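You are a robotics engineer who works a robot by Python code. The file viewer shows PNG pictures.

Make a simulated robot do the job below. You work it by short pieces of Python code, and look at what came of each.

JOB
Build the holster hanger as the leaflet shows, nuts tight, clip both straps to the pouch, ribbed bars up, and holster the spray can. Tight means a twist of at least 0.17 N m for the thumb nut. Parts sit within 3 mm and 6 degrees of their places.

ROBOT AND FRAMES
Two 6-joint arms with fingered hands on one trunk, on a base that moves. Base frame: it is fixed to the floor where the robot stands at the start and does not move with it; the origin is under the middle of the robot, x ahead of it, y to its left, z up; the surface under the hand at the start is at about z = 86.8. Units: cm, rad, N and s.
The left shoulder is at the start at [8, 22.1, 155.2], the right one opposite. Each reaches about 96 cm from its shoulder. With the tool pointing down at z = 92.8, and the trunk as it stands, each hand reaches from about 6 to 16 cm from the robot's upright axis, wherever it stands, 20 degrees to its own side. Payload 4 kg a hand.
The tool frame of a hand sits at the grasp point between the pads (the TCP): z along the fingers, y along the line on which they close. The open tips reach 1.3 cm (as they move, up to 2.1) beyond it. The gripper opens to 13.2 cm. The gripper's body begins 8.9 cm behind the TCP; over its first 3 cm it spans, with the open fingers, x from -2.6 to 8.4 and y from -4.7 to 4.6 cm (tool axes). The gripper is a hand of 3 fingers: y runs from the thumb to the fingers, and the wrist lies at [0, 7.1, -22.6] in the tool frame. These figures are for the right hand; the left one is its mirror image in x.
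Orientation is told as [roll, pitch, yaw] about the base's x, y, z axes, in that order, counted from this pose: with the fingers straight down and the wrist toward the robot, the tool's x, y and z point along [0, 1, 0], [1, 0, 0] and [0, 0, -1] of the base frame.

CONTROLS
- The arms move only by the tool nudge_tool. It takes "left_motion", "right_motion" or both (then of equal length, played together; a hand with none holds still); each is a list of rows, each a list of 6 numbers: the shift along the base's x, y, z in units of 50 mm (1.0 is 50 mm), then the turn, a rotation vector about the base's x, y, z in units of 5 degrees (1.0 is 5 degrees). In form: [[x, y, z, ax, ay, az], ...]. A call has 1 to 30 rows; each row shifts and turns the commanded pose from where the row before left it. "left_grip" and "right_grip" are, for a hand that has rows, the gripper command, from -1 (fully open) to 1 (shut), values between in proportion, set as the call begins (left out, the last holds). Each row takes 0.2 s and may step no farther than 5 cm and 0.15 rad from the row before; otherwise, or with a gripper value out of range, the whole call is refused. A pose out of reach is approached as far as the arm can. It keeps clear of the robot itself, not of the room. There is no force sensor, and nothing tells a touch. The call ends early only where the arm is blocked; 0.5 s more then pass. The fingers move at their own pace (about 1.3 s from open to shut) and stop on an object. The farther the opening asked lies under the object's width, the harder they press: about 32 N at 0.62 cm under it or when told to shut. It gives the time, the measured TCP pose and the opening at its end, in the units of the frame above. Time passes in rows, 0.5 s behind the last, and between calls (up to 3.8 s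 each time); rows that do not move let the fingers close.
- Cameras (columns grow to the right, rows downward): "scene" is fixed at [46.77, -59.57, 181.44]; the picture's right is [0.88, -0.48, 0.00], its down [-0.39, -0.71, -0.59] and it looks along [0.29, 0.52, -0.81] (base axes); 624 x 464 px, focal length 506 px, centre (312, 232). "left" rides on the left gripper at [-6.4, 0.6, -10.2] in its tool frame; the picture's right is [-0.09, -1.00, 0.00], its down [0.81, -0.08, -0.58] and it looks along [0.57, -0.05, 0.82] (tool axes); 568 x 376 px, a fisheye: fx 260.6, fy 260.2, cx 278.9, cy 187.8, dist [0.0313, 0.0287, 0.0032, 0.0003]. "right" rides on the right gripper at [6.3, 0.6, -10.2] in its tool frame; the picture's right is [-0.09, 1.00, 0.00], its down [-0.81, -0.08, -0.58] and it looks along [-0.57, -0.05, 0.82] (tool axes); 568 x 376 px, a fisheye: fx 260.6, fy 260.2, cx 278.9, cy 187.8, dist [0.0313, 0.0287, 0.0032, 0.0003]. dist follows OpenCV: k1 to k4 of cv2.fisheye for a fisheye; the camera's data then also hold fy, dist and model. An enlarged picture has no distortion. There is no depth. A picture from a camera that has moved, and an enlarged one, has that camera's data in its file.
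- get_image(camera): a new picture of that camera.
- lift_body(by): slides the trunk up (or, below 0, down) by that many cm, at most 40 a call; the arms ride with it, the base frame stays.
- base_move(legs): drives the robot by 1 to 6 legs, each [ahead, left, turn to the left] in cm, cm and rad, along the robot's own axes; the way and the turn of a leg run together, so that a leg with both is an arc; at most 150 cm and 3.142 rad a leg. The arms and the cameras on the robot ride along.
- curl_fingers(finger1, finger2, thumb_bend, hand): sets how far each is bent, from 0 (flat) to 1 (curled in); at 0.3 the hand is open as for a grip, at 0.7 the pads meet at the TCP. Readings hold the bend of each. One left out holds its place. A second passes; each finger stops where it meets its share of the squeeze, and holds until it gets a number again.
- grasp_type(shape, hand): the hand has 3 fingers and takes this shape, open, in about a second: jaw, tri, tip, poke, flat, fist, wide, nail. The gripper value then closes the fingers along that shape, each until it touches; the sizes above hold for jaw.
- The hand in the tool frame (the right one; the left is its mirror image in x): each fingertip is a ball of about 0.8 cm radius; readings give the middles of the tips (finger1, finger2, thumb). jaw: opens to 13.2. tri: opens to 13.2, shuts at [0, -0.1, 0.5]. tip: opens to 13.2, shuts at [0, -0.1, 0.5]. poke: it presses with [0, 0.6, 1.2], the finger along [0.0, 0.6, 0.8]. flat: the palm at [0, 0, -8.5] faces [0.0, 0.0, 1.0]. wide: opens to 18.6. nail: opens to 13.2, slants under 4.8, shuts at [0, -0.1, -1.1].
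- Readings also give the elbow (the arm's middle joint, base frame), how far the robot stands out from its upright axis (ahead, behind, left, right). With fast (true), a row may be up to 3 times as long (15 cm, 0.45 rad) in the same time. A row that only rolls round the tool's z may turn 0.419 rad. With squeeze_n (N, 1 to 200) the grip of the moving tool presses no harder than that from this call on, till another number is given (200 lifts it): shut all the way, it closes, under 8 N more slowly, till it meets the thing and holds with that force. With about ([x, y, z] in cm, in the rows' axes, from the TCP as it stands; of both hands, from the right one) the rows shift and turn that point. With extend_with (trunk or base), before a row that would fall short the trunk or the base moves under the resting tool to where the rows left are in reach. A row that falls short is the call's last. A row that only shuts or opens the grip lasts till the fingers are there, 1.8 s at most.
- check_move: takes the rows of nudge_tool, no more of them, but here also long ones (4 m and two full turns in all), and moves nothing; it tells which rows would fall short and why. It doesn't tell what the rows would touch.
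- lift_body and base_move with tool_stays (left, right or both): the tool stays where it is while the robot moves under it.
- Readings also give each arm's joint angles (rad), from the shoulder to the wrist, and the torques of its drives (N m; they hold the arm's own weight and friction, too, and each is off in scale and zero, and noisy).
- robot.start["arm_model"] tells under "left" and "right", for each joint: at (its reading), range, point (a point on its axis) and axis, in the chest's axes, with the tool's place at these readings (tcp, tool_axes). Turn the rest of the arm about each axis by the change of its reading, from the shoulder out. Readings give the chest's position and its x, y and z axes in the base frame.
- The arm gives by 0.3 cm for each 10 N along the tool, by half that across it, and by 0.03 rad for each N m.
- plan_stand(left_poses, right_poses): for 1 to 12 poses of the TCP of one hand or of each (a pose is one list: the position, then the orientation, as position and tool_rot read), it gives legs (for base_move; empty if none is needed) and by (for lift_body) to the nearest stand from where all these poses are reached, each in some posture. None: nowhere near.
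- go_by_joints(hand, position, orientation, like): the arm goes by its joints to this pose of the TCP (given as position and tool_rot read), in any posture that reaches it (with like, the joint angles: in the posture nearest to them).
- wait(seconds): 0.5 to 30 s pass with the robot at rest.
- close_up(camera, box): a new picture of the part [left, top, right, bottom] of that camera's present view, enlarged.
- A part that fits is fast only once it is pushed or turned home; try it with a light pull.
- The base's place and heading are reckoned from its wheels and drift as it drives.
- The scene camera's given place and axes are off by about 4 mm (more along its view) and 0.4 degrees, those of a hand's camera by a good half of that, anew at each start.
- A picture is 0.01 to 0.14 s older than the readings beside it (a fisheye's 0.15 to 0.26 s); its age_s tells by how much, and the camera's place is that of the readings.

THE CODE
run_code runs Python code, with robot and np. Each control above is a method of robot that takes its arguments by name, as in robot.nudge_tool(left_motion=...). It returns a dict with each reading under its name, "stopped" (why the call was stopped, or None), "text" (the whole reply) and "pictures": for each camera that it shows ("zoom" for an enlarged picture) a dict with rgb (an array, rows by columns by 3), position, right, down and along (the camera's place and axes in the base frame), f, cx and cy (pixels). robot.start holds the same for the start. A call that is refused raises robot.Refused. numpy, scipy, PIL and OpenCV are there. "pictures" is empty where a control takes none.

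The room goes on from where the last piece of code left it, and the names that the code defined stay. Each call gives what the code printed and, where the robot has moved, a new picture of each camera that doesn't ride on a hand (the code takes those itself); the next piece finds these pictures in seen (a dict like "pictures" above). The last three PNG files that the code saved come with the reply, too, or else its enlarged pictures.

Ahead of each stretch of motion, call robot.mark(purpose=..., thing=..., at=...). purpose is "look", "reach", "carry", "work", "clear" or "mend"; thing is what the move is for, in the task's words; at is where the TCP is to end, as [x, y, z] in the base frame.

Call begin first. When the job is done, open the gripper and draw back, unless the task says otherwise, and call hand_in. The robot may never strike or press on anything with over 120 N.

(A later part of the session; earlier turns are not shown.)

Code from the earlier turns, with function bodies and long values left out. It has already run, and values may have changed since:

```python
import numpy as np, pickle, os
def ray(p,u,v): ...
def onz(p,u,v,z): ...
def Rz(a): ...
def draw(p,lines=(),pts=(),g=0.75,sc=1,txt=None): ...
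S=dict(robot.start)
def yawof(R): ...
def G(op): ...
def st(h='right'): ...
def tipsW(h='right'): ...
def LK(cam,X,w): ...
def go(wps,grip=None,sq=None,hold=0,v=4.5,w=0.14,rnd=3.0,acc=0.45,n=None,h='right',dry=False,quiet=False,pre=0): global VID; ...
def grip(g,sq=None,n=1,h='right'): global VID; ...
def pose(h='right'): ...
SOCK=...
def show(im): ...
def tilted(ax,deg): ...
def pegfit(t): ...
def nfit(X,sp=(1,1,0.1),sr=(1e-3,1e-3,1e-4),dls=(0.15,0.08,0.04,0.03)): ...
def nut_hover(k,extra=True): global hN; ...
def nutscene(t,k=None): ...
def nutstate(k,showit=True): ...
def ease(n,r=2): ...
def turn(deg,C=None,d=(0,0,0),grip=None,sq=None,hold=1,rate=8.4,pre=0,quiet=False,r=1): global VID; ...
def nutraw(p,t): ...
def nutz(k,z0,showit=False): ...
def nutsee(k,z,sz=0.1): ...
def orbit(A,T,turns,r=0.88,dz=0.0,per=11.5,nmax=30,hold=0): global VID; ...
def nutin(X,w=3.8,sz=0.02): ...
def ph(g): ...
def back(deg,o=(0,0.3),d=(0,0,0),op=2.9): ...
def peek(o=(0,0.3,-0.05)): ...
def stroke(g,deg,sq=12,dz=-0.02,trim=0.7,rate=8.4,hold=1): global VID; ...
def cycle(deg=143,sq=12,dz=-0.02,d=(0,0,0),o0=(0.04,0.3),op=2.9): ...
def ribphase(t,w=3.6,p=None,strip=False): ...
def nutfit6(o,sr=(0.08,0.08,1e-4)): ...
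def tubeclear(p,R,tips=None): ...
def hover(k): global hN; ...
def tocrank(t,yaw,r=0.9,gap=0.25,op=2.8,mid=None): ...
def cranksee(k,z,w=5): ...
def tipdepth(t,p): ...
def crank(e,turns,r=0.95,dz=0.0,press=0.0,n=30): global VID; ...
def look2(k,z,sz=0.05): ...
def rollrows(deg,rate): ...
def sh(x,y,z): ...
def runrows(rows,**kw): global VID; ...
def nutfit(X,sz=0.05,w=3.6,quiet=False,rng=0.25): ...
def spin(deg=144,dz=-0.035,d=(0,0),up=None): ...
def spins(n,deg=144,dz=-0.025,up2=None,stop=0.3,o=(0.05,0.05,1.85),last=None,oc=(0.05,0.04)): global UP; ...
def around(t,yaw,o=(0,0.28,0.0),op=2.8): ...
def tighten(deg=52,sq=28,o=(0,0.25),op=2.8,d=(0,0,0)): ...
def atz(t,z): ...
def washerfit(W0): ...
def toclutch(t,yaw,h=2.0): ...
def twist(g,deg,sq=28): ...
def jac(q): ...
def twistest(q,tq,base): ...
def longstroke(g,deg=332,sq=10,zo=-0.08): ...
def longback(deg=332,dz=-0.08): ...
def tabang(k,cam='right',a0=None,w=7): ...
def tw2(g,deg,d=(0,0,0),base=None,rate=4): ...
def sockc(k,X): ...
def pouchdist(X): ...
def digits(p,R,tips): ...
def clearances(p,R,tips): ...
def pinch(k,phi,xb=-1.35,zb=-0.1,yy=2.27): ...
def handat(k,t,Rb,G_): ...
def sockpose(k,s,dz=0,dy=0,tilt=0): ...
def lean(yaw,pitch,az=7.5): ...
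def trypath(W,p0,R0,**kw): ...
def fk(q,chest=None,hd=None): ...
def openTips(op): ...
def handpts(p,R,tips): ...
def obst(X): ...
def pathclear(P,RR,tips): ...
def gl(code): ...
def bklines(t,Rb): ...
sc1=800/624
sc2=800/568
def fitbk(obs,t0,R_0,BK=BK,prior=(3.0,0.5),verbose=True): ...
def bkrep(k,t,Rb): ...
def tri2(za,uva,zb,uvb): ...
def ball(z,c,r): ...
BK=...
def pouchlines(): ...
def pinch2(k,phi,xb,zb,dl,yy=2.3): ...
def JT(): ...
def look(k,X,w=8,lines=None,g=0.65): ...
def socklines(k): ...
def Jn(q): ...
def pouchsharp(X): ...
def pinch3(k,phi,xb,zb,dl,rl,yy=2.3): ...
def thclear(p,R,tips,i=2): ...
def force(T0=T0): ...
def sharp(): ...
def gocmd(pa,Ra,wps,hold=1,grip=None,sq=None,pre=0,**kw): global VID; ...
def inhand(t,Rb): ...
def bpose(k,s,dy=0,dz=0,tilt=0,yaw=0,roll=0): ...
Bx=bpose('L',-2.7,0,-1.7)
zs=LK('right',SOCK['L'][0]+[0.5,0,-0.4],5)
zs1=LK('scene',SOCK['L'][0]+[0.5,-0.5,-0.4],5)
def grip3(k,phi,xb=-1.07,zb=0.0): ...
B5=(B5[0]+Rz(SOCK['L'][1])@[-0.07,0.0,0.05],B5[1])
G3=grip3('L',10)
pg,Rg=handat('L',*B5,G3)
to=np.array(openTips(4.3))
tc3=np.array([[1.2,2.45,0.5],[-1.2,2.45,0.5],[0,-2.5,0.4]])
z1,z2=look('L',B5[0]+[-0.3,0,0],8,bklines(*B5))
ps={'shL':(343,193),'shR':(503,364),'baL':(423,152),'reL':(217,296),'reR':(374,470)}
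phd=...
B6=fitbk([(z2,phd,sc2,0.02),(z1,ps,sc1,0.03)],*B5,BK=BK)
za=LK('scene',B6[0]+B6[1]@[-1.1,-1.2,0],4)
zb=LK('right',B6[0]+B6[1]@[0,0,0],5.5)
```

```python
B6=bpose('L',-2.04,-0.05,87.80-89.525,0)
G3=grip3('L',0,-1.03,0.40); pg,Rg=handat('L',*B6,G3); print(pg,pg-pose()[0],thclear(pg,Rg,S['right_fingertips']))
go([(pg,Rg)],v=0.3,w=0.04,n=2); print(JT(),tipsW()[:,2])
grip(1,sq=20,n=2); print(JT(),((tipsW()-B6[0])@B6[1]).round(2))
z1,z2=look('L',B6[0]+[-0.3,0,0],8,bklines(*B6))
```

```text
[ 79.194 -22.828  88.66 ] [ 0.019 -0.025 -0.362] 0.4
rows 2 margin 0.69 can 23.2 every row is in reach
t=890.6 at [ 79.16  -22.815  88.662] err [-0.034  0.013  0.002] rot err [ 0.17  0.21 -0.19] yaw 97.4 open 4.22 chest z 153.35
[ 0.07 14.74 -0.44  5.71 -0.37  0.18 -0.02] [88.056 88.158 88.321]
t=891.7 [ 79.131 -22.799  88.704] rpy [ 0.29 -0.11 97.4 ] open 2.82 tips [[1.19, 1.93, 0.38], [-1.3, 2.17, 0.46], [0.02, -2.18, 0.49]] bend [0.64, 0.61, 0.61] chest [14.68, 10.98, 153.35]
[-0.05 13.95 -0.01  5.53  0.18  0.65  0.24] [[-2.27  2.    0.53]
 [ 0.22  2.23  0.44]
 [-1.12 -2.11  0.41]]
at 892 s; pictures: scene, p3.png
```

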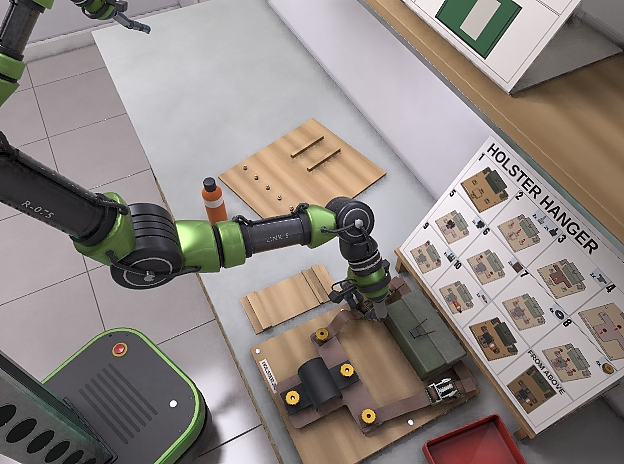

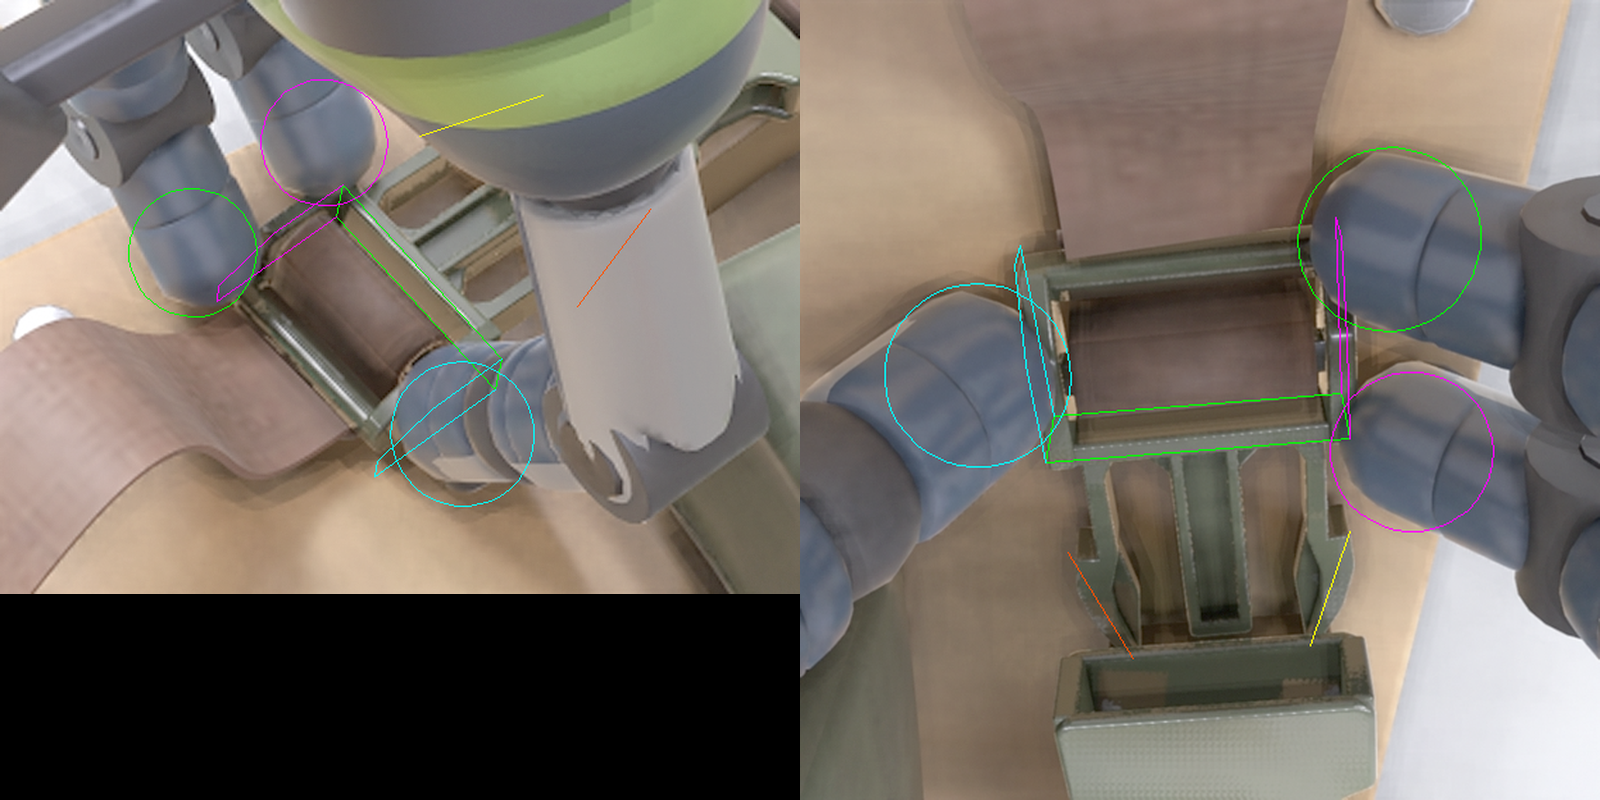

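```python
ps={'shL':(338,189),'shR':(503,332),'baL':(420,135),'reR':(372,440)}
phd={'shL':(557,432),'shR':(257,468),'tpL':(508,636),'tpR':(339,647),'baL':(549,530),'baR':(277,554),'reR':(208,262)}
BK['reL'][2]=BK['reR'][2]=0.05
B7=fitbk([(z2,phd,sc2,0.02),(z1,ps,sc1,0.03)],*B6,BK=BK); bkrep('L',*B7); print(B7[0])
for k in ps:
    X1,X2=tri2(z1,np.array(ps[k])/sc1,z2,np.array(phd[k])/sc2); print(k,X2,np.round((X2-B7[0])@B7[1]-BK[k],2),np.round(X2-X1,2))
print(((tipsW()-B7[0])@B7[1]).round(2),tipsW()[:,2])
za=LK('scene',B7[0]+B7[1]@[-1.0,0,0],5.5); zb=LK('right',B7[0]+B7[1]@[-0.5,0,0],5.5)
show([draw(za,g=0.5),draw(zb,g=0.5)])
```

```text
res [ 3.1  2.3 -3.5  1.7  1.9 -2.1 -2.4  3.5  2.7 -3.8 -1.8  0.5  5.2  4.9 -0.1 -3.6 -1.5  8.6 -1.   2.6 -0.5  5. ]
L shoulder rel. slot [-2.06  0.01 -1.71] roll -4.5 tilt -3.2 yaw -1.1 tips [array([ 1.05,  1.  , -1.96]), array([ 1.01, -1.1 , -1.8 ])]
[ 80.187 -22.667  87.819]
shL [ 79.988 -21.056  88.112] [-0.03 -0.05 -0.04] [0.02 0.02 0.01]
shR [ 80.396 -24.197  88.351] [ 0.01  0.07 -0.05] [-0.18 -0.13 -0.11]
baL [ 81.34  -20.988  88.062] [-0.04 -0.08  0.15] [-0.03 -0.05 -0.03]
reR [ 78.022 -24.587  88.365] [-0.24 -0.05  0.23] [-0.21 -0.06 -0.09]
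[[-2.31  1.86  0.53]
 [ 0.17  2.14  0.61]
 [-1.07 -2.21  0.16]] [88.334 88.244 88.209]
at 892 s; pictures: p4.png
```

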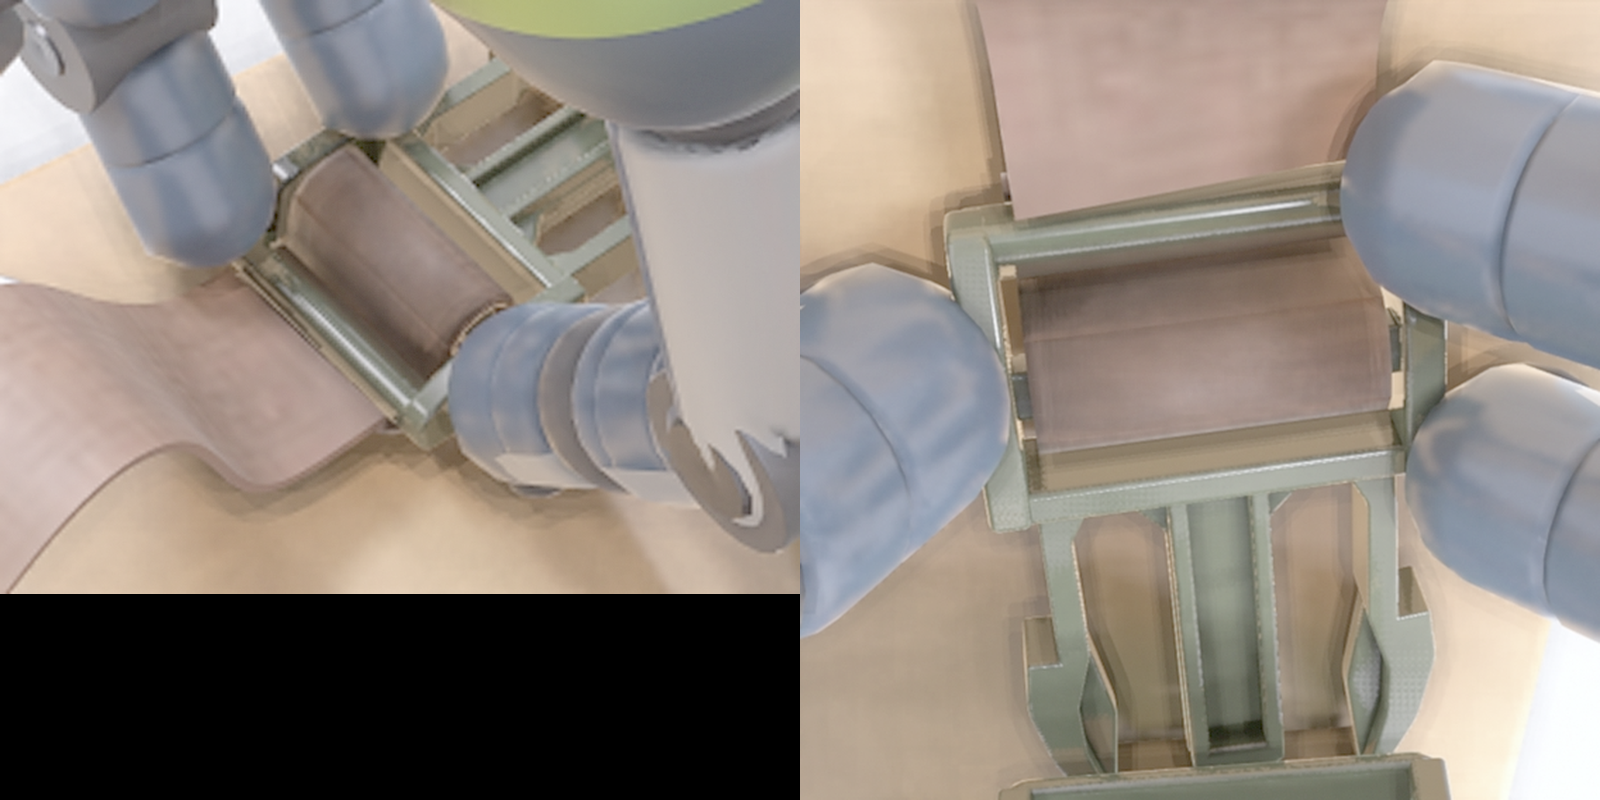

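```python
GH=inhand(*B7)
W=[handat('L',*bpose('L',*a_),GH) for a_ in ((-3.6,-0.05,-1.3,-2,-0.5,-3),(-3.7,-0.1,0,0,0,0))]
robot.mark(purpose='carry',thing='strap buckle',at=W[-1][0].tolist())
go(W,v=0.6,w=0.06,rnd=0.5,hold=1); st(); print(JT())
Bx=bpose('L',-3.7,-0.1)
z1,z2=look('L',SOCK['L'][0]+[-2.4,-0.3,-0.4],9,bklines(*Bx)+socklines('L'))
```

```text
rows 8 margin 0.72 can 23.2 every row is in reach
t=893.9 at [ 77.423 -23.144  90.262] err [-0.065  0.069 -0.083] rot err [-0.05 -0.3   0.1 ] yaw 98.6 open 2.64 chest z 153.35
t=893.9 [ 77.423 -23.144  90.262] rpy [-3.38 -4.58 98.66] open 2.64 tips [[1.25, 1.99, 0.5], [-1.17, 1.95, 0.47], [0.01, -1.83, 0.24]] bend [0.63, 0.63, 0.62] chest [14.7, 10.95, 153.35]
[ 1.09 13.27 -0.23  7.41 -0.27 -0.07 -0.27]
at 894 s; pictures: scene, p5.png
```

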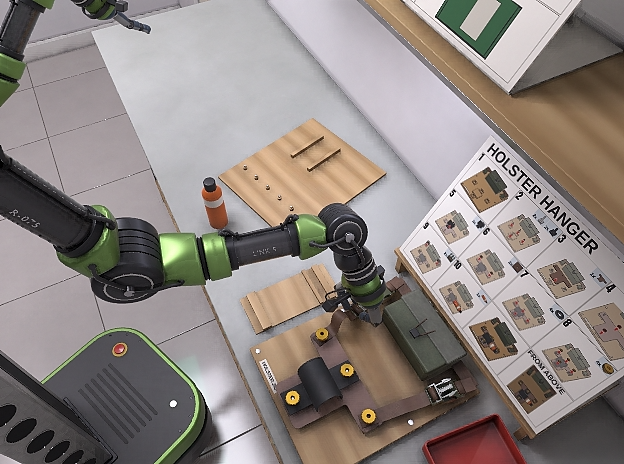

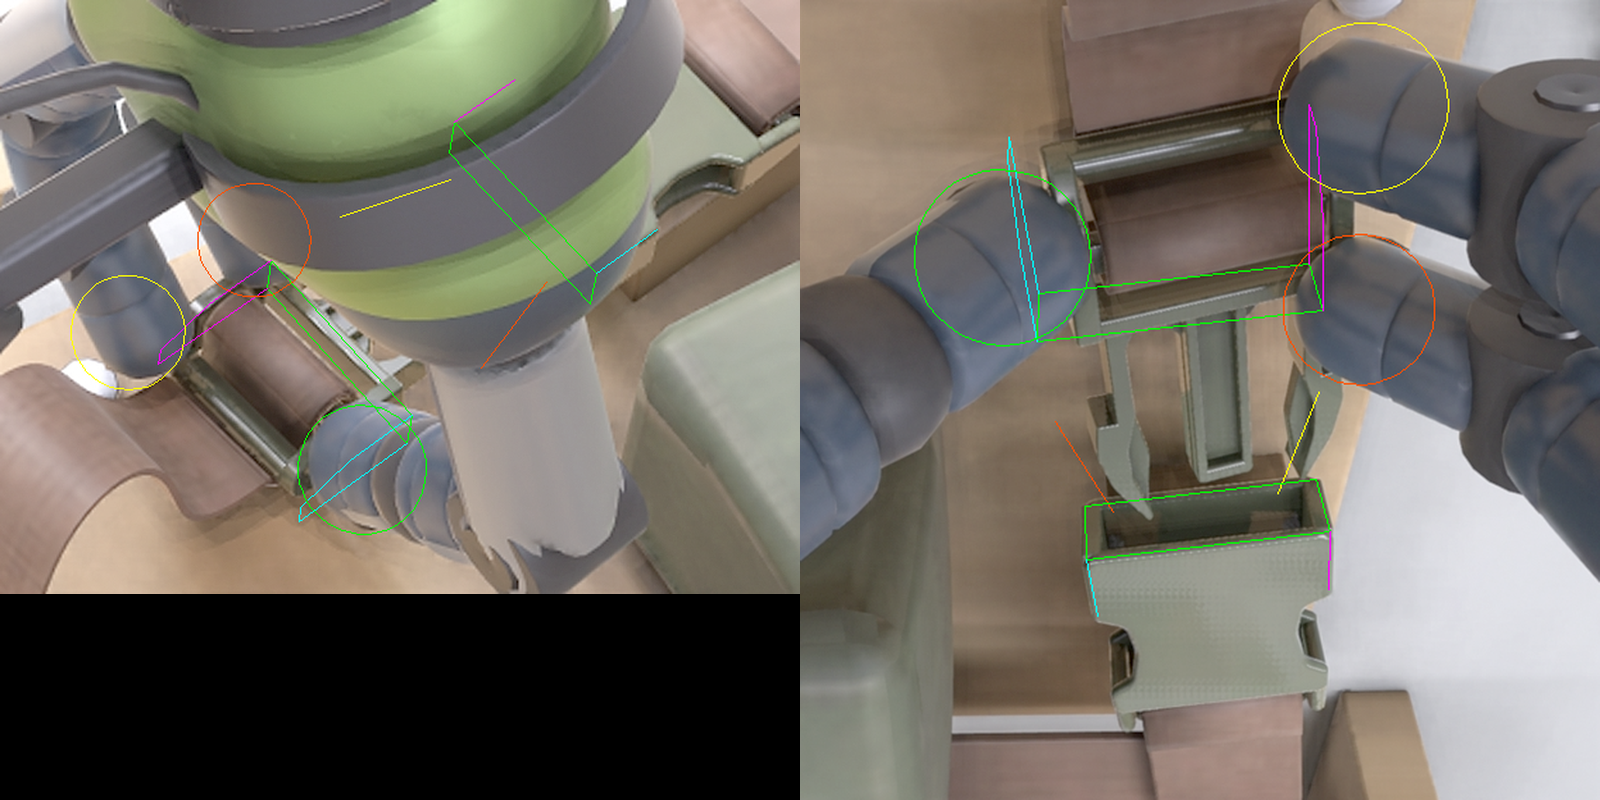

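```python
z2=LK('right',SOCK['L'][0]+[-2.9,-0.2,-0.4],6.5); z1=LK('scene',SOCK['L'][0]+[-4.2,-0.7,-0.5],5)
show([draw(z1,g=0.5),draw(z2,g=0.5)]); st()
```

```text
t=893.9 [ 77.423 -23.144  90.262] rpy [-3.38 -4.58 98.66] open 2.64 tips [[1.25, 1.99, 0.5], [-1.17, 1.95, 0.47], [0.01, -1.83, 0.24]] bend [0.63, 0.63, 0.62] chest [14.7, 10.95, 153.35]
at 894 s; pictures: p6.png
```

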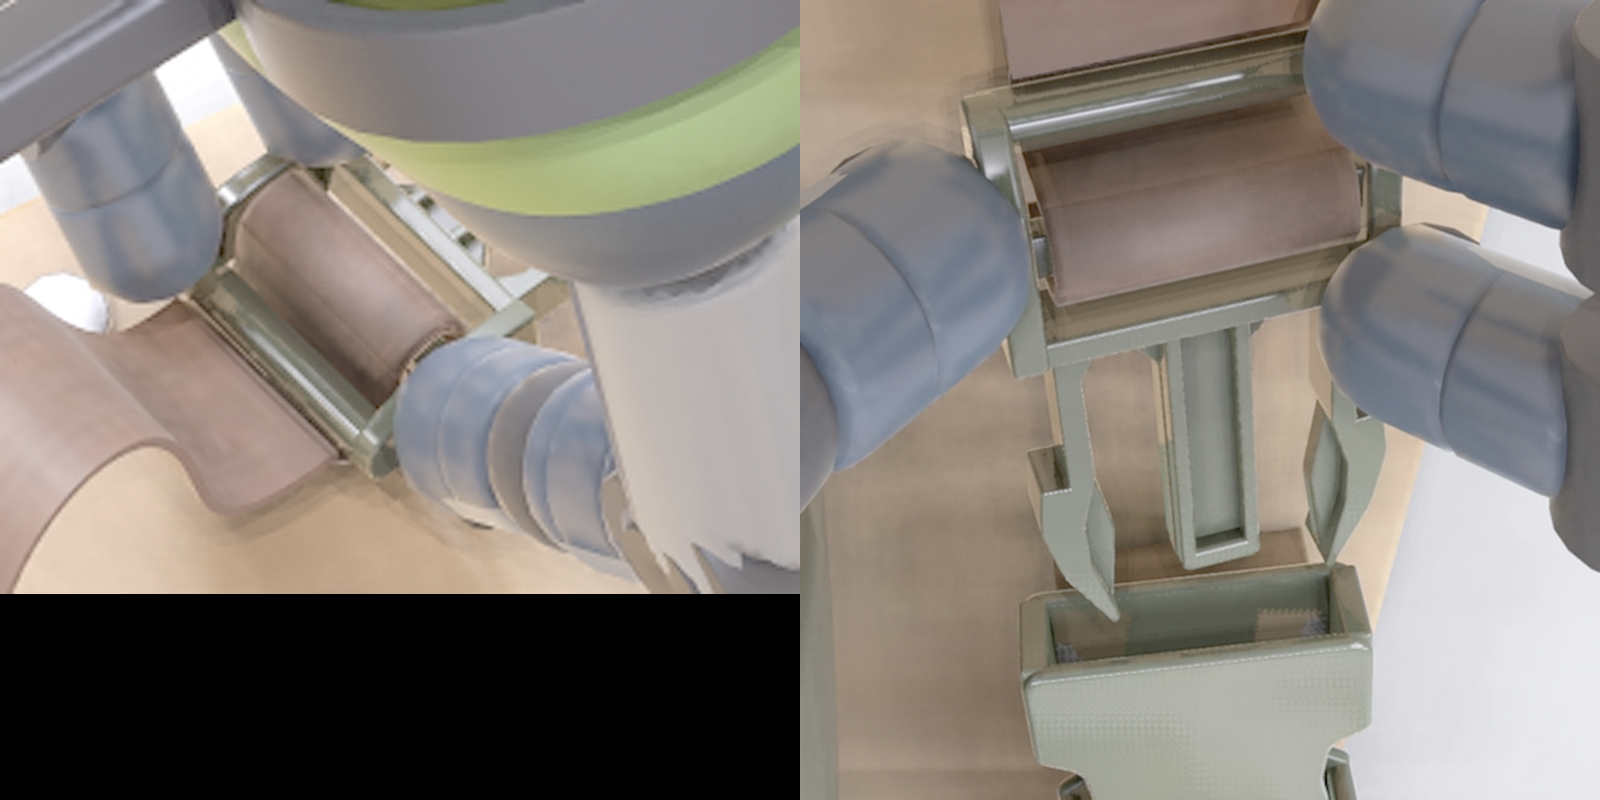

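```python
ps={'shR':(535,314),'reR':(372,462)}
phd={'shR':(216,377),'tpL':(529,564),'tpR':(317,621),'baL':(583,417),'baR':(242,493),'reR':(170,125),'cL':(459,553),'cR':(385,569)}
BK['cL']=[2.6,0.37,0.29]; BK['cR']=[2.6,-0.37,0.29]
# centre-bar corners from the earlier flat view
print('flat view centre bar', [ (B6[1].T@(np.array(onz(zb0,*uv,88.09))-B6[0])).round(2) for zb0,uv in ()])
ph1={k:v for k,v in phd.items() if k[0]!='c'}
B8=fitbk([(z2,ph1,sc2,0.02),(z1,ps,sc1,0.03)],*Bx,BK=BK); bkrep('L',*B8); print(B8[0])
print(((tipsW()-B8[0])@B8[1]).round(2))
for k in ps:
    X1,X2=tri2(z1,np.array(ps[k])/sc1,z2,np.array(phd[k])/sc2); print(k,X2,np.round((X2-B8[0])@B8[1]-BK[k],2),np.round(X2-X1,2))
def prongs(t,Rb):
    f=lambda X:t+np.array(X,float)@Rb.T
    return [f([[0,s*1.38,0.29],[1.36,s*1.33,0.29],[1.36,s*1.59,0.29],[1.9,s*1.6,0.29],[3.1,s*1.08,0.25],[3.1,s*1.08,-0.25]]) for s in (1,-1)]+[f([[0,0.37,0.29],[2.6,0.37,0.29],[2.6,-0.37,0.29],[0,-0.37,0.29]])]
show([draw(z1,bklines(*B8)[:3],g=0.5),draw(z2,bklines(*B8)[:3]+prongs(*B8)+socklines('L'),g=0.5)])
```

```text
flat view centre bar []
res [ 0.8  2.2  1.1  0.7 -1.3 -0.7  0.4 -1.4 -0.6  0.6  1.2 -0.4  0.5  1.6 -0.1  1.1]
L shoulder rel. slot [-3.44  0.27 -0.41] roll -10.8 tilt 2.9 yaw -0.1 tips [array([-0.33,  1.3 , -0.45]), array([-0.36, -0.77, -0.06])]
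[ 78.789 -22.587  89.112]
[[-2.65  1.44  1.16]
 [-0.23  1.42  1.2 ]
 [-1.35 -2.3   0.41]]
shR [ 78.911 -24.131  89.851] [-0.04 -0.01 -0.02] [-0.05 -0.06 -0.04]
reR [ 76.815 -24.478  89.436] [-0.03 -0.03  0.07] [-0.03 -0.02 -0.02]
at 894 s; pictures: p7.png
```

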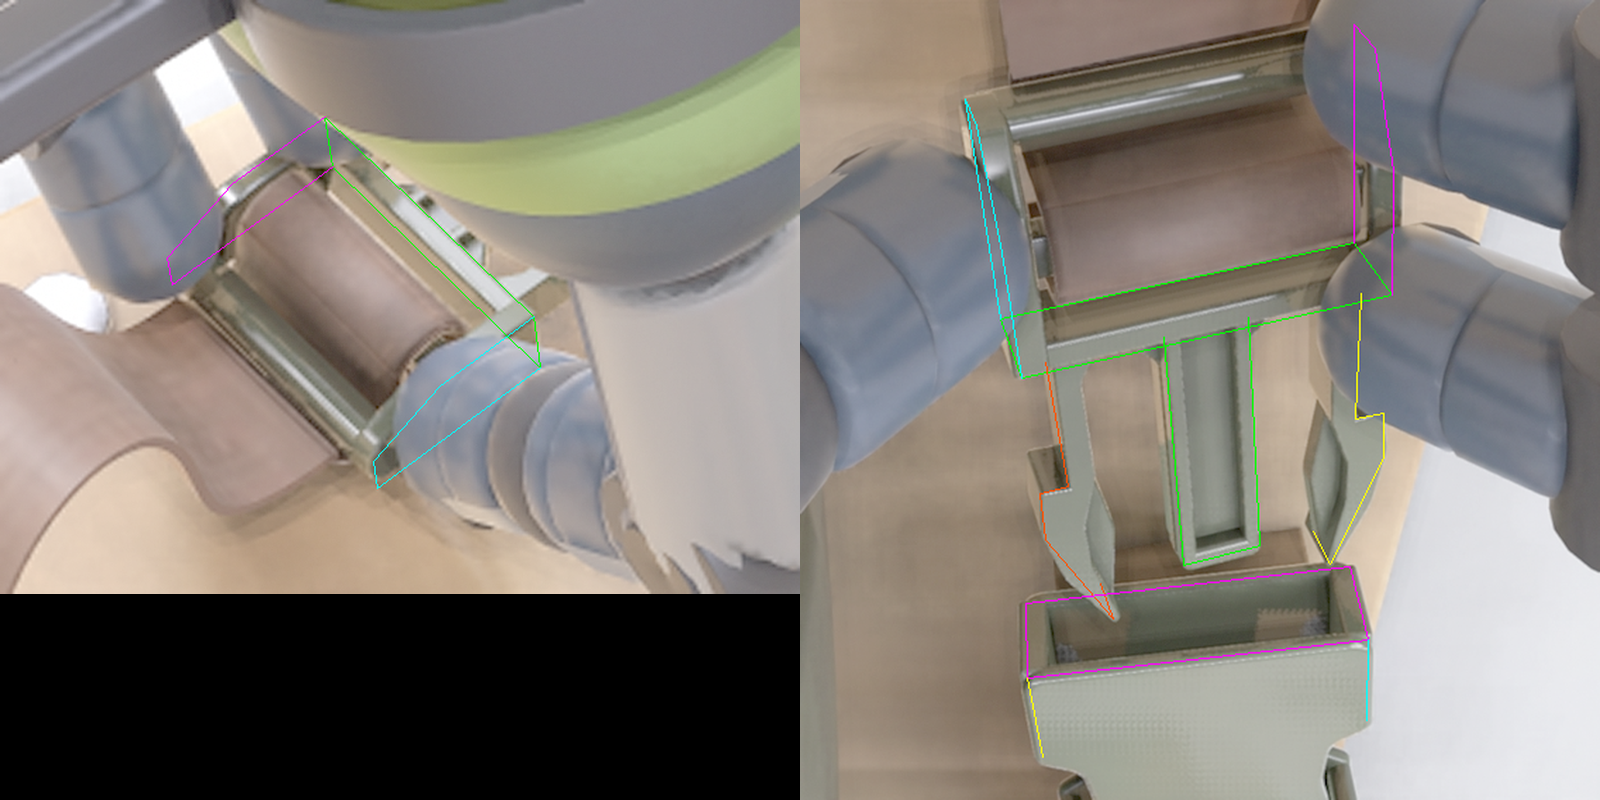

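```python
GH=inhand(*B8); Bx=bpose('L',-3.32,0,0.02,0.5)
p,R=handat('L',*Bx,GH); print(p,[(s,thclear(*handat('L',*bpose('L',s),GH),S['right_fingertips'])) for s in (-1.8,-1.5,-1.2,-1.0,-0.8)])
go([(p,R)],v=0.35,w=0.06,hold=1); st(); print(JT())
z2=LK('right',SOCK['L'][0]+[-2.3,-0.2,-0.4],6.5); z1=LK('scene',SOCK['L'][0]+[-3.6,-0.7,-0.5],6)
show([draw(z1,g=0.5),draw(z2,g=0.5),draw(z1,bklines(*Bx)[:3]+socklines('L'),g=0.5),draw(z2,bklines(*Bx)[:3]+prongs(*Bx)+socklines('L'),g=0.5)])
```

```text
[ 77.656 -23.613  90.662] [(-1.8, np.float64(0.54)), (-1.5, np.float64(0.25)), (-1.2, np.float64(-0.05)), (-1.0, np.float64(-0.24)), (-0.8, np.float64(-0.44))]
rows 6 margin 0.67 can 24.7 every row is in reach
t=895.4 at [ 77.814 -23.681  90.64 ] err [ 0.158 -0.068 -0.022] rot err [ 0.08  0.09 -0.07] yaw 98.6 open 2.52 chest z 153.35
t=895.4 [ 77.814 -23.681  90.64 ] rpy [ -1.09 -15.36  98.61] open 2.52 tips [[1.25, 1.99, 0.5], [-1.17, 1.95, 0.47], [0.05, -1.86, 0.26]] bend [0.63, 0.63, 0.63] chest [14.74, 10.94, 153.35]
[ 0.5  15.08 -0.93  6.64 -0.03 -0.14 -0.25]
at 895 s; pictures: scene, p8.png
```

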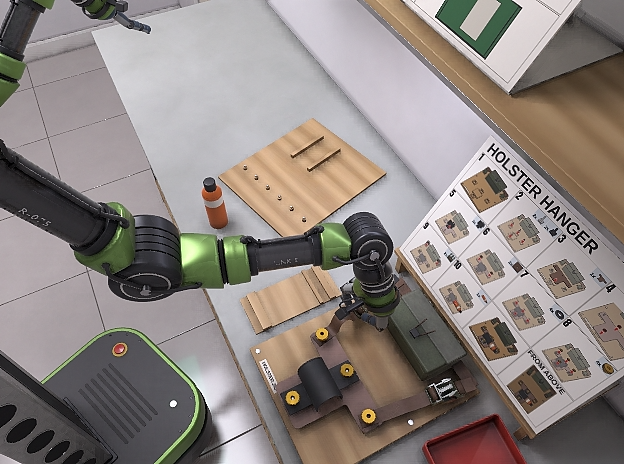

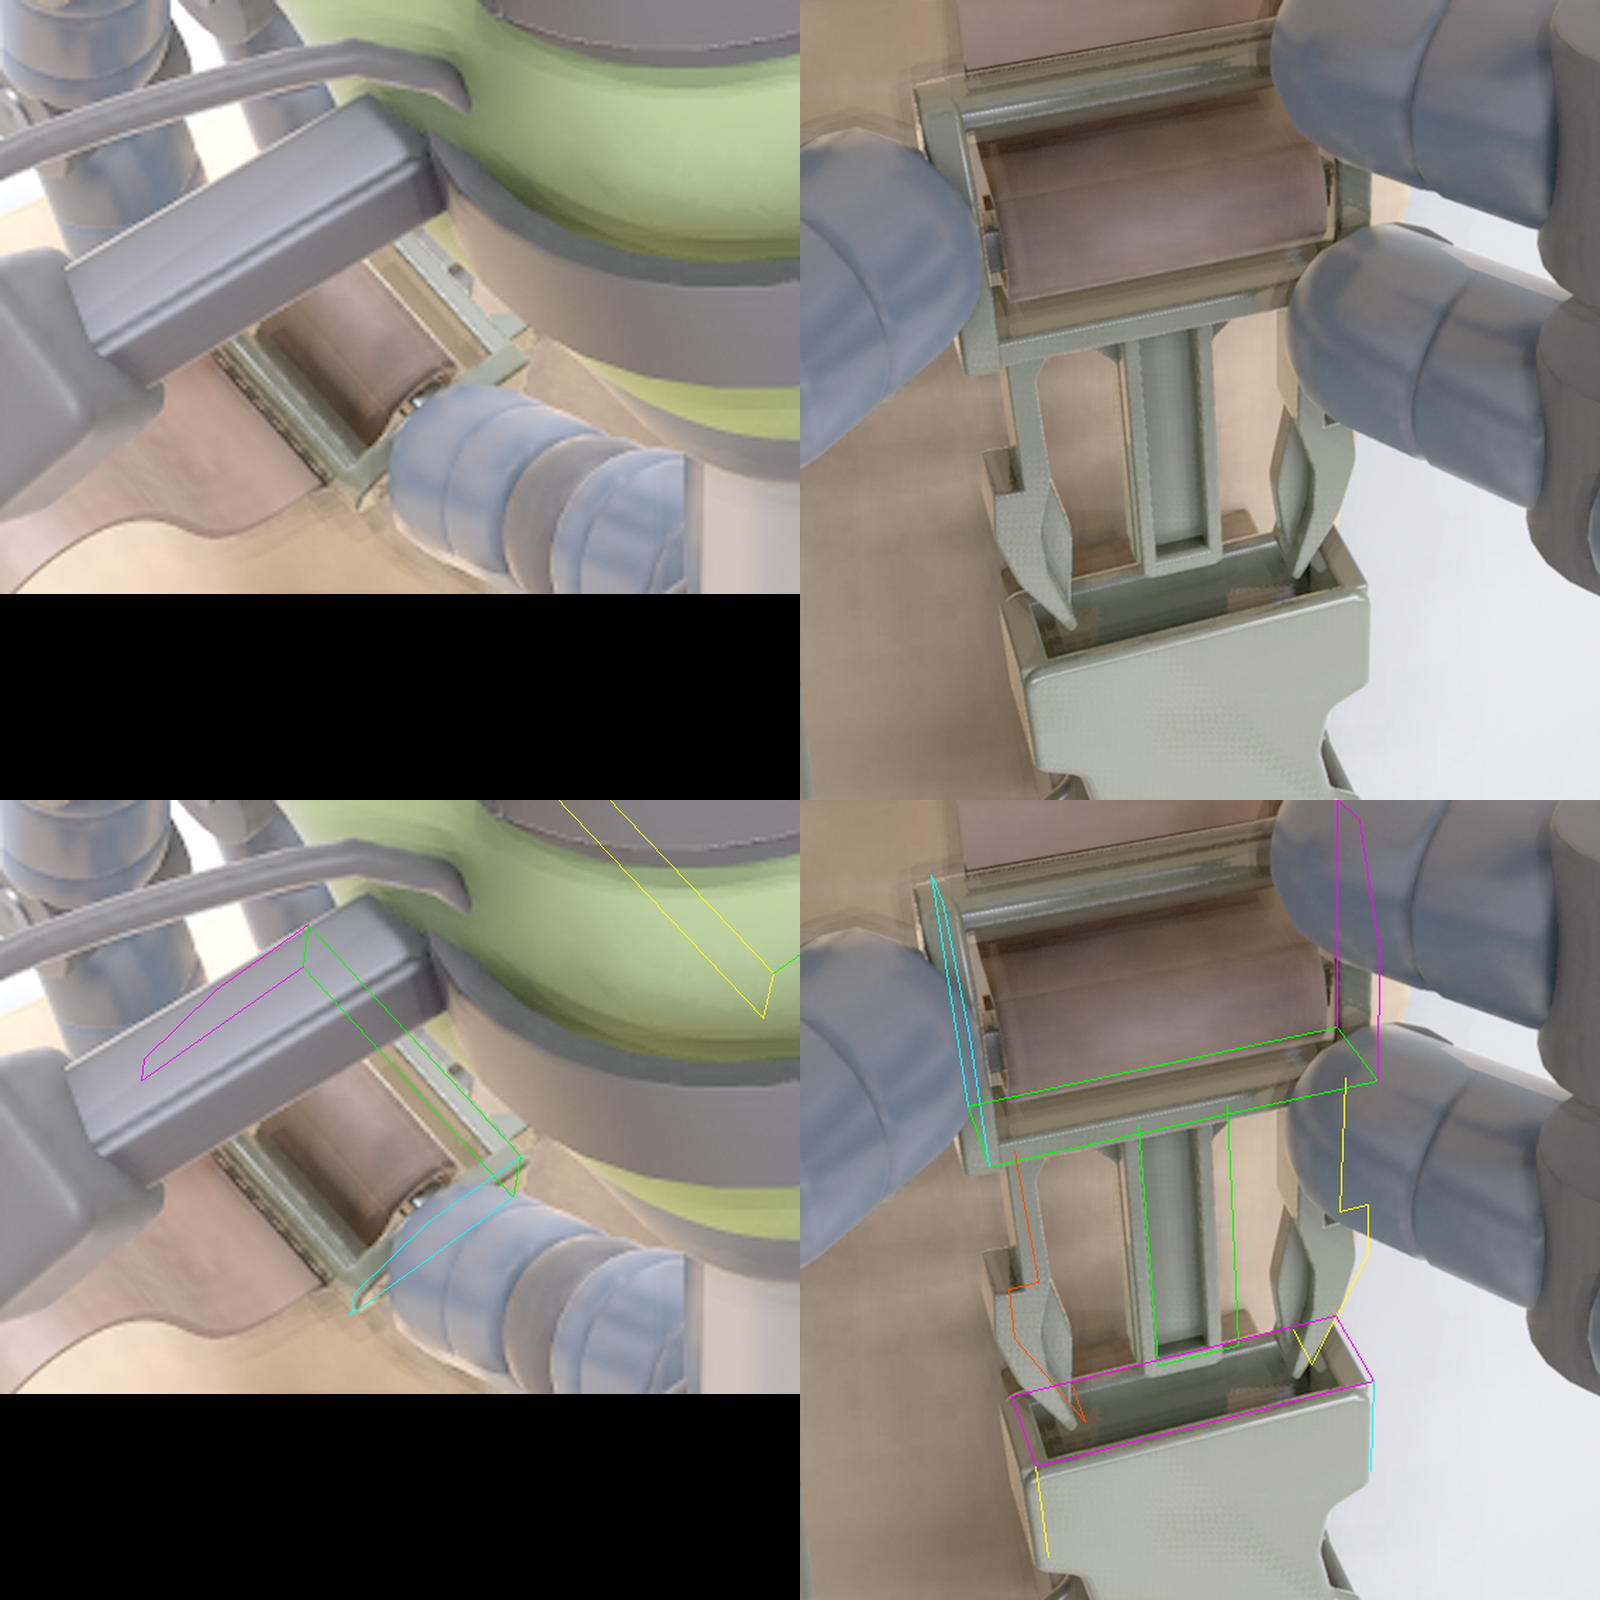

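```python
ps={'shR':(528,360),'reR':(356,498)}
phd={'shR':(167,377),'tpL':(498,578),'tpR':(275,629),'baL':(552,420),'baR':(197,497),'reR':(120,105)}
B9=fitbk([(z2,phd,sc2,0.02),(z1,ps,sc1,0.03)],*Bx,BK=BK); bkrep('L',*B9)
p,R=pose(); Rb=R@GH[1].T; bkrep('L',p-Rb@GH[0],Rb)
def onx(z,uv,k,x=0):
    o,d=ray(z,*uv); a=sockc(k,o); b=d@Rz(SOCK[k][1]); return a+b*(x-a[0])/b[0]+[0,0,0.475]
for n_,uv in (('in top -y',(248,660)),('in top +y',(540,587)),('in bot -y',(227,600)),('in bot +y',(510,535)),('out bot -y',(201,603)),('out bot +y',(532,524)),('tpR',(275,629)),('tpL',(498,578))):
    print(n_,onx(z2,np.array(uv)/sc2,'L').round(2))
zm=LK('right',SOCK['L'][0]+[-0.2,0,-0.45],3.8)
show([draw(zm,g=0.42),draw(zm,prongs(*B9)+socklines('L'),g=0.42)])
```

```text
res [ 1.5  0.8  0.8 -0.8 -2.1  0.9  2.2 -1.2 -1.4  0.4  2.1 -0.   1.3  2.1  1.1  1.8]
L shoulder rel. slot [-3.34 -0.13  0.12] roll 0.5 tilt 0.2 yaw -0.5 tips [array([-0.23,  0.89,  0.15]), array([-0.25, -1.21,  0.13])]
L shoulder rel. slot [-3.17 -0.09 -0.  ] roll 0.1 tilt 0.4 yaw -0.1 tips [array([-0.07,  0.96,  0.02]), array([-0.07, -1.14,  0.02])]
in top -y [ 0.   -1.49  0.42]
in top +y [0.   1.29 0.43]
in bot -y [ 0.   -1.5  -0.39]
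in bot +y [ 0.    1.28 -0.32]
out bot -y [ 0.   -1.74 -0.43]
out bot +y [ 0.    1.54 -0.4 ]
tpR [ 0.   -1.16  0.13]
tpL [0.   0.97 0.19]
at 895 s; pictures: p9.png
```

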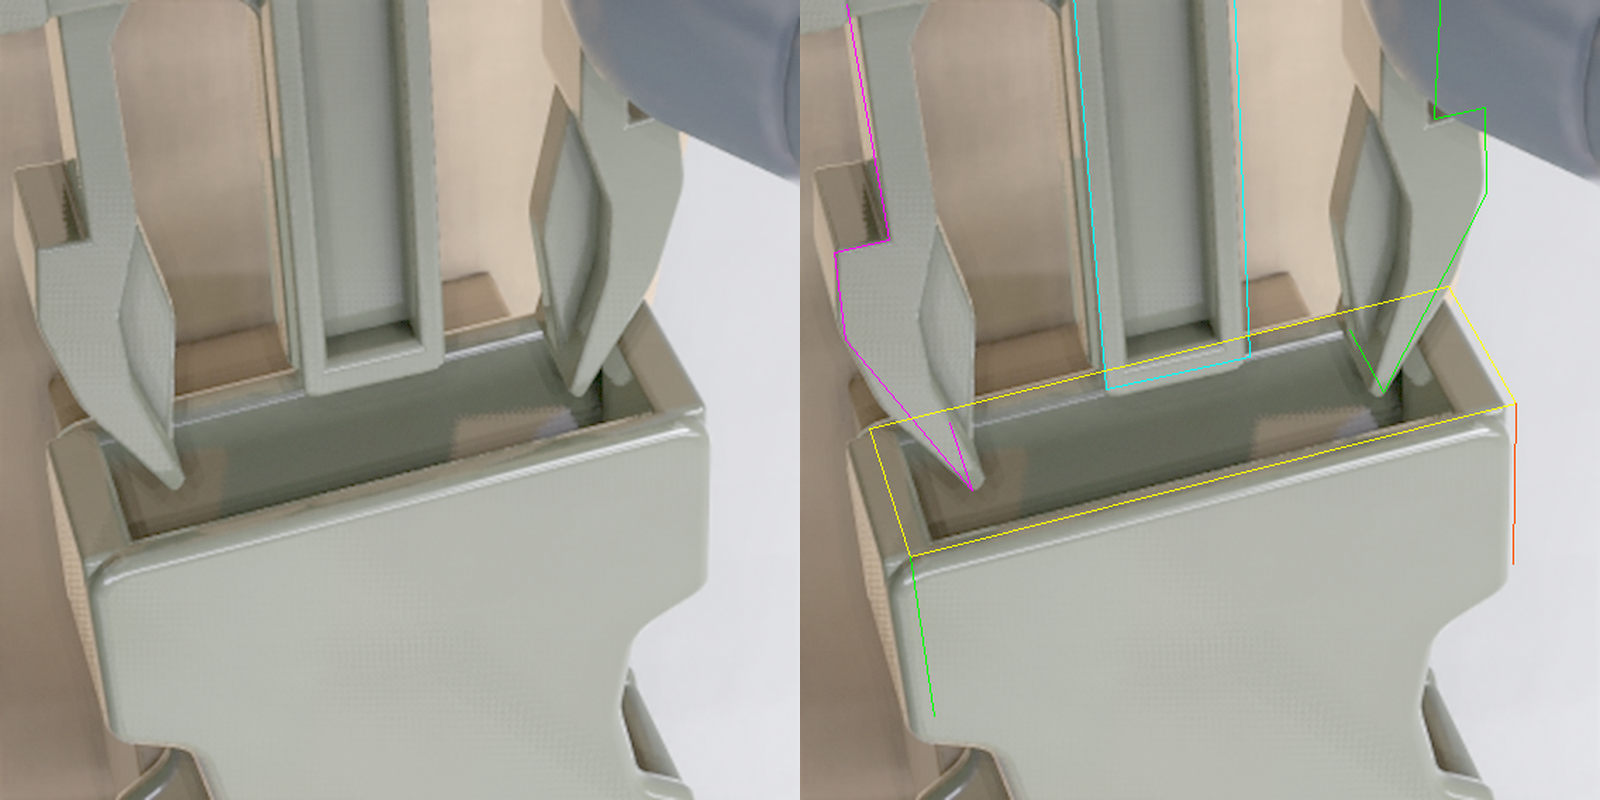

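```python
AX=Rz(SOCK['L'][1]); p,R=pose()
robot.mark(purpose='work',thing='strap buckle',at=(p+AX@[1.75,0,-0.04]).tolist())
go([(p+AX@[0.62,0,-0.04],R)],v=0.25,hold=1); st(); print(JT())
zm=LK('right',SOCK['L'][0]+[-1.6,-0.2,-0.4],6.5); z1=LK('scene',SOCK['L'][0]+[-3.0,-0.7,-0.5],6)
show([draw(z1,g=0.5),draw(zm,g=0.45)])
```

```text
rows 6 margin 0.68 can 26.9 every row is in reach
t=896.6 at [ 78.424 -23.576  90.555] err [-0.005  0.024 -0.045] rot err [0.03 0.03 0.01] yaw 98.6 open 2.52 chest z 153.35
t=896.6 [ 78.424 -23.576  90.555] rpy [ -0.97 -15.36  98.61] open 2.52 tips [[1.25, 1.99, 0.5], [-1.17, 1.95, 0.47], [0.05, -1.86, 0.26]] bend [0.63, 0.63, 0.63] chest [14.71, 10.96, 153.35]
[ 0.43 16.06 -0.83  6.62 -0.33  0.36 -0.06]
at 897 s; pictures: scene, p10.png
```

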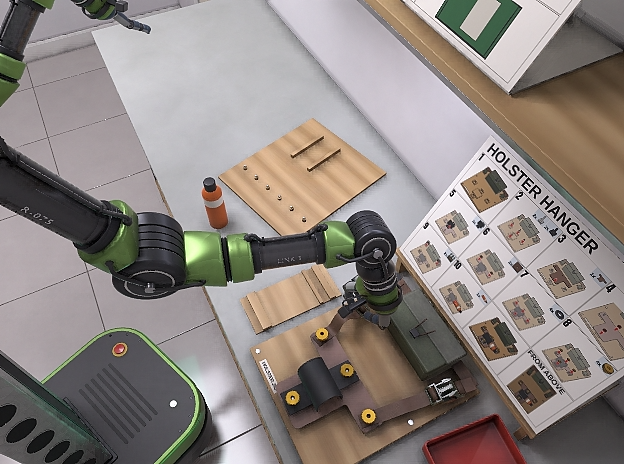

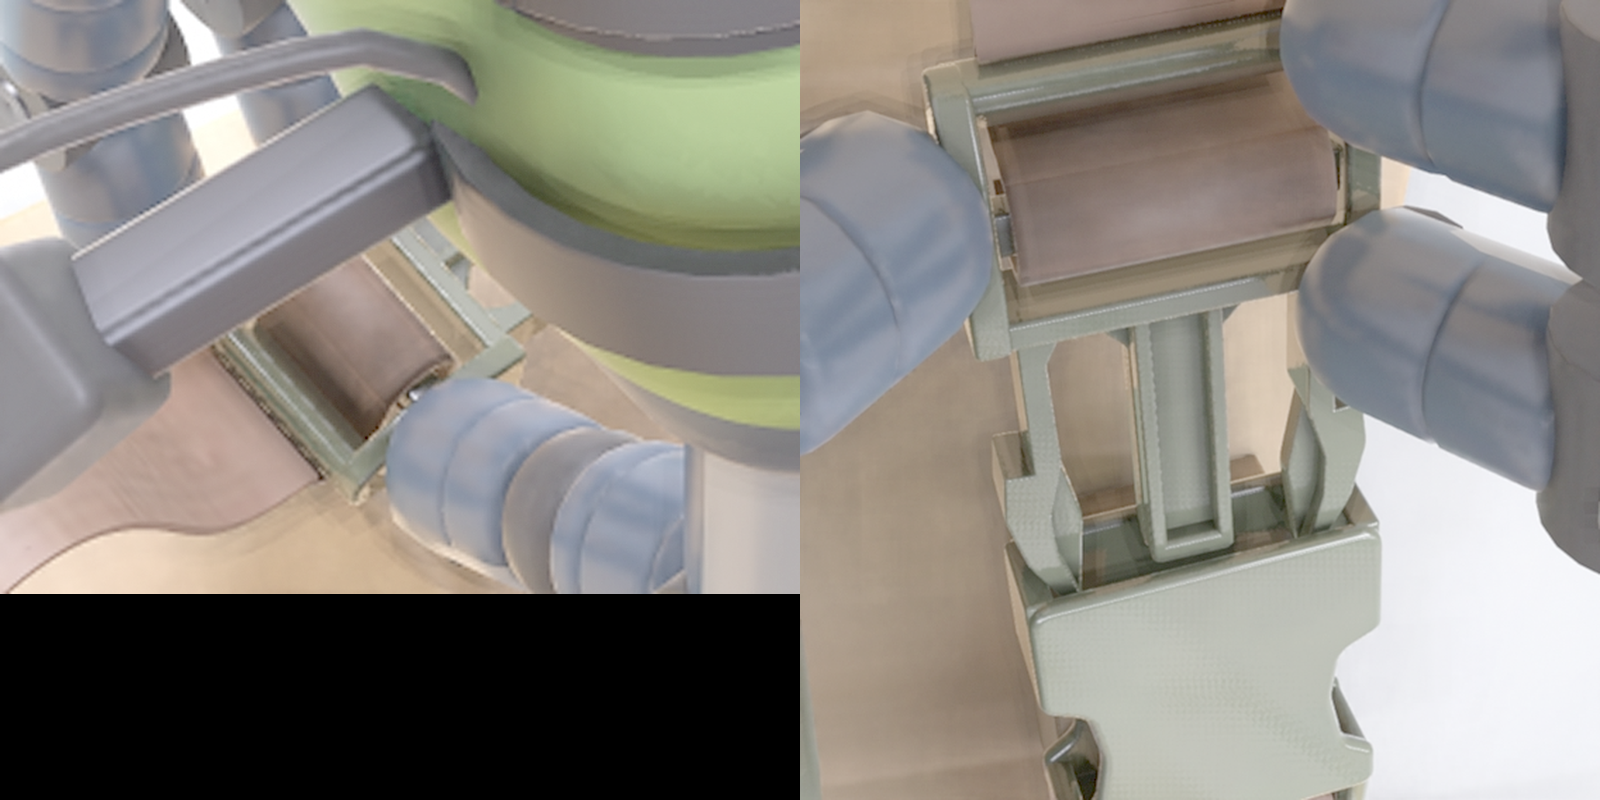

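```python
p,R=pose(); T0=JT()
go([(p+AX@[1.22,0,0.02],R)],v=0.3,hold=1); st(); print(JT(),(force(T0)[0]@AX).round(1),thclear(*pose(),S['right_fingertips']))
zm=LK('right',SOCK['L'][0]+[-0.8,-0.2,-0.4],7.5); z1=LK('scene',SOCK['L'][0]+[-2.0,-0.7,-0.5],7)
show([draw(z1,g=0.5),draw(zm,g=0.45)])
```

```text
rows 7 margin 0.68 can 26.9 every row is in reach
t=898.2 at [ 79.468 -23.4    90.591] err [-0.165  0.016  0.016] rot err [-0.04  0.08  0.03] yaw 98.6 open 2.53 chest z 153.35
t=898.2 [ 79.468 -23.4    90.591] rpy [ -1.03 -15.36  98.61] open 2.53 tips [[1.18, 1.9, 0.52], [-1.17, 1.95, 0.47], [0.05, -1.86, 0.26]] bend [0.63, 0.63, 0.63] chest [14.68, 10.96, 153.35]
[ 0.67 17.24  0.21  7.53 -0.08  1.21  0.35] [-3.8  1.2  1.9] 0.29
at 898 s; pictures: scene, p11.png
```

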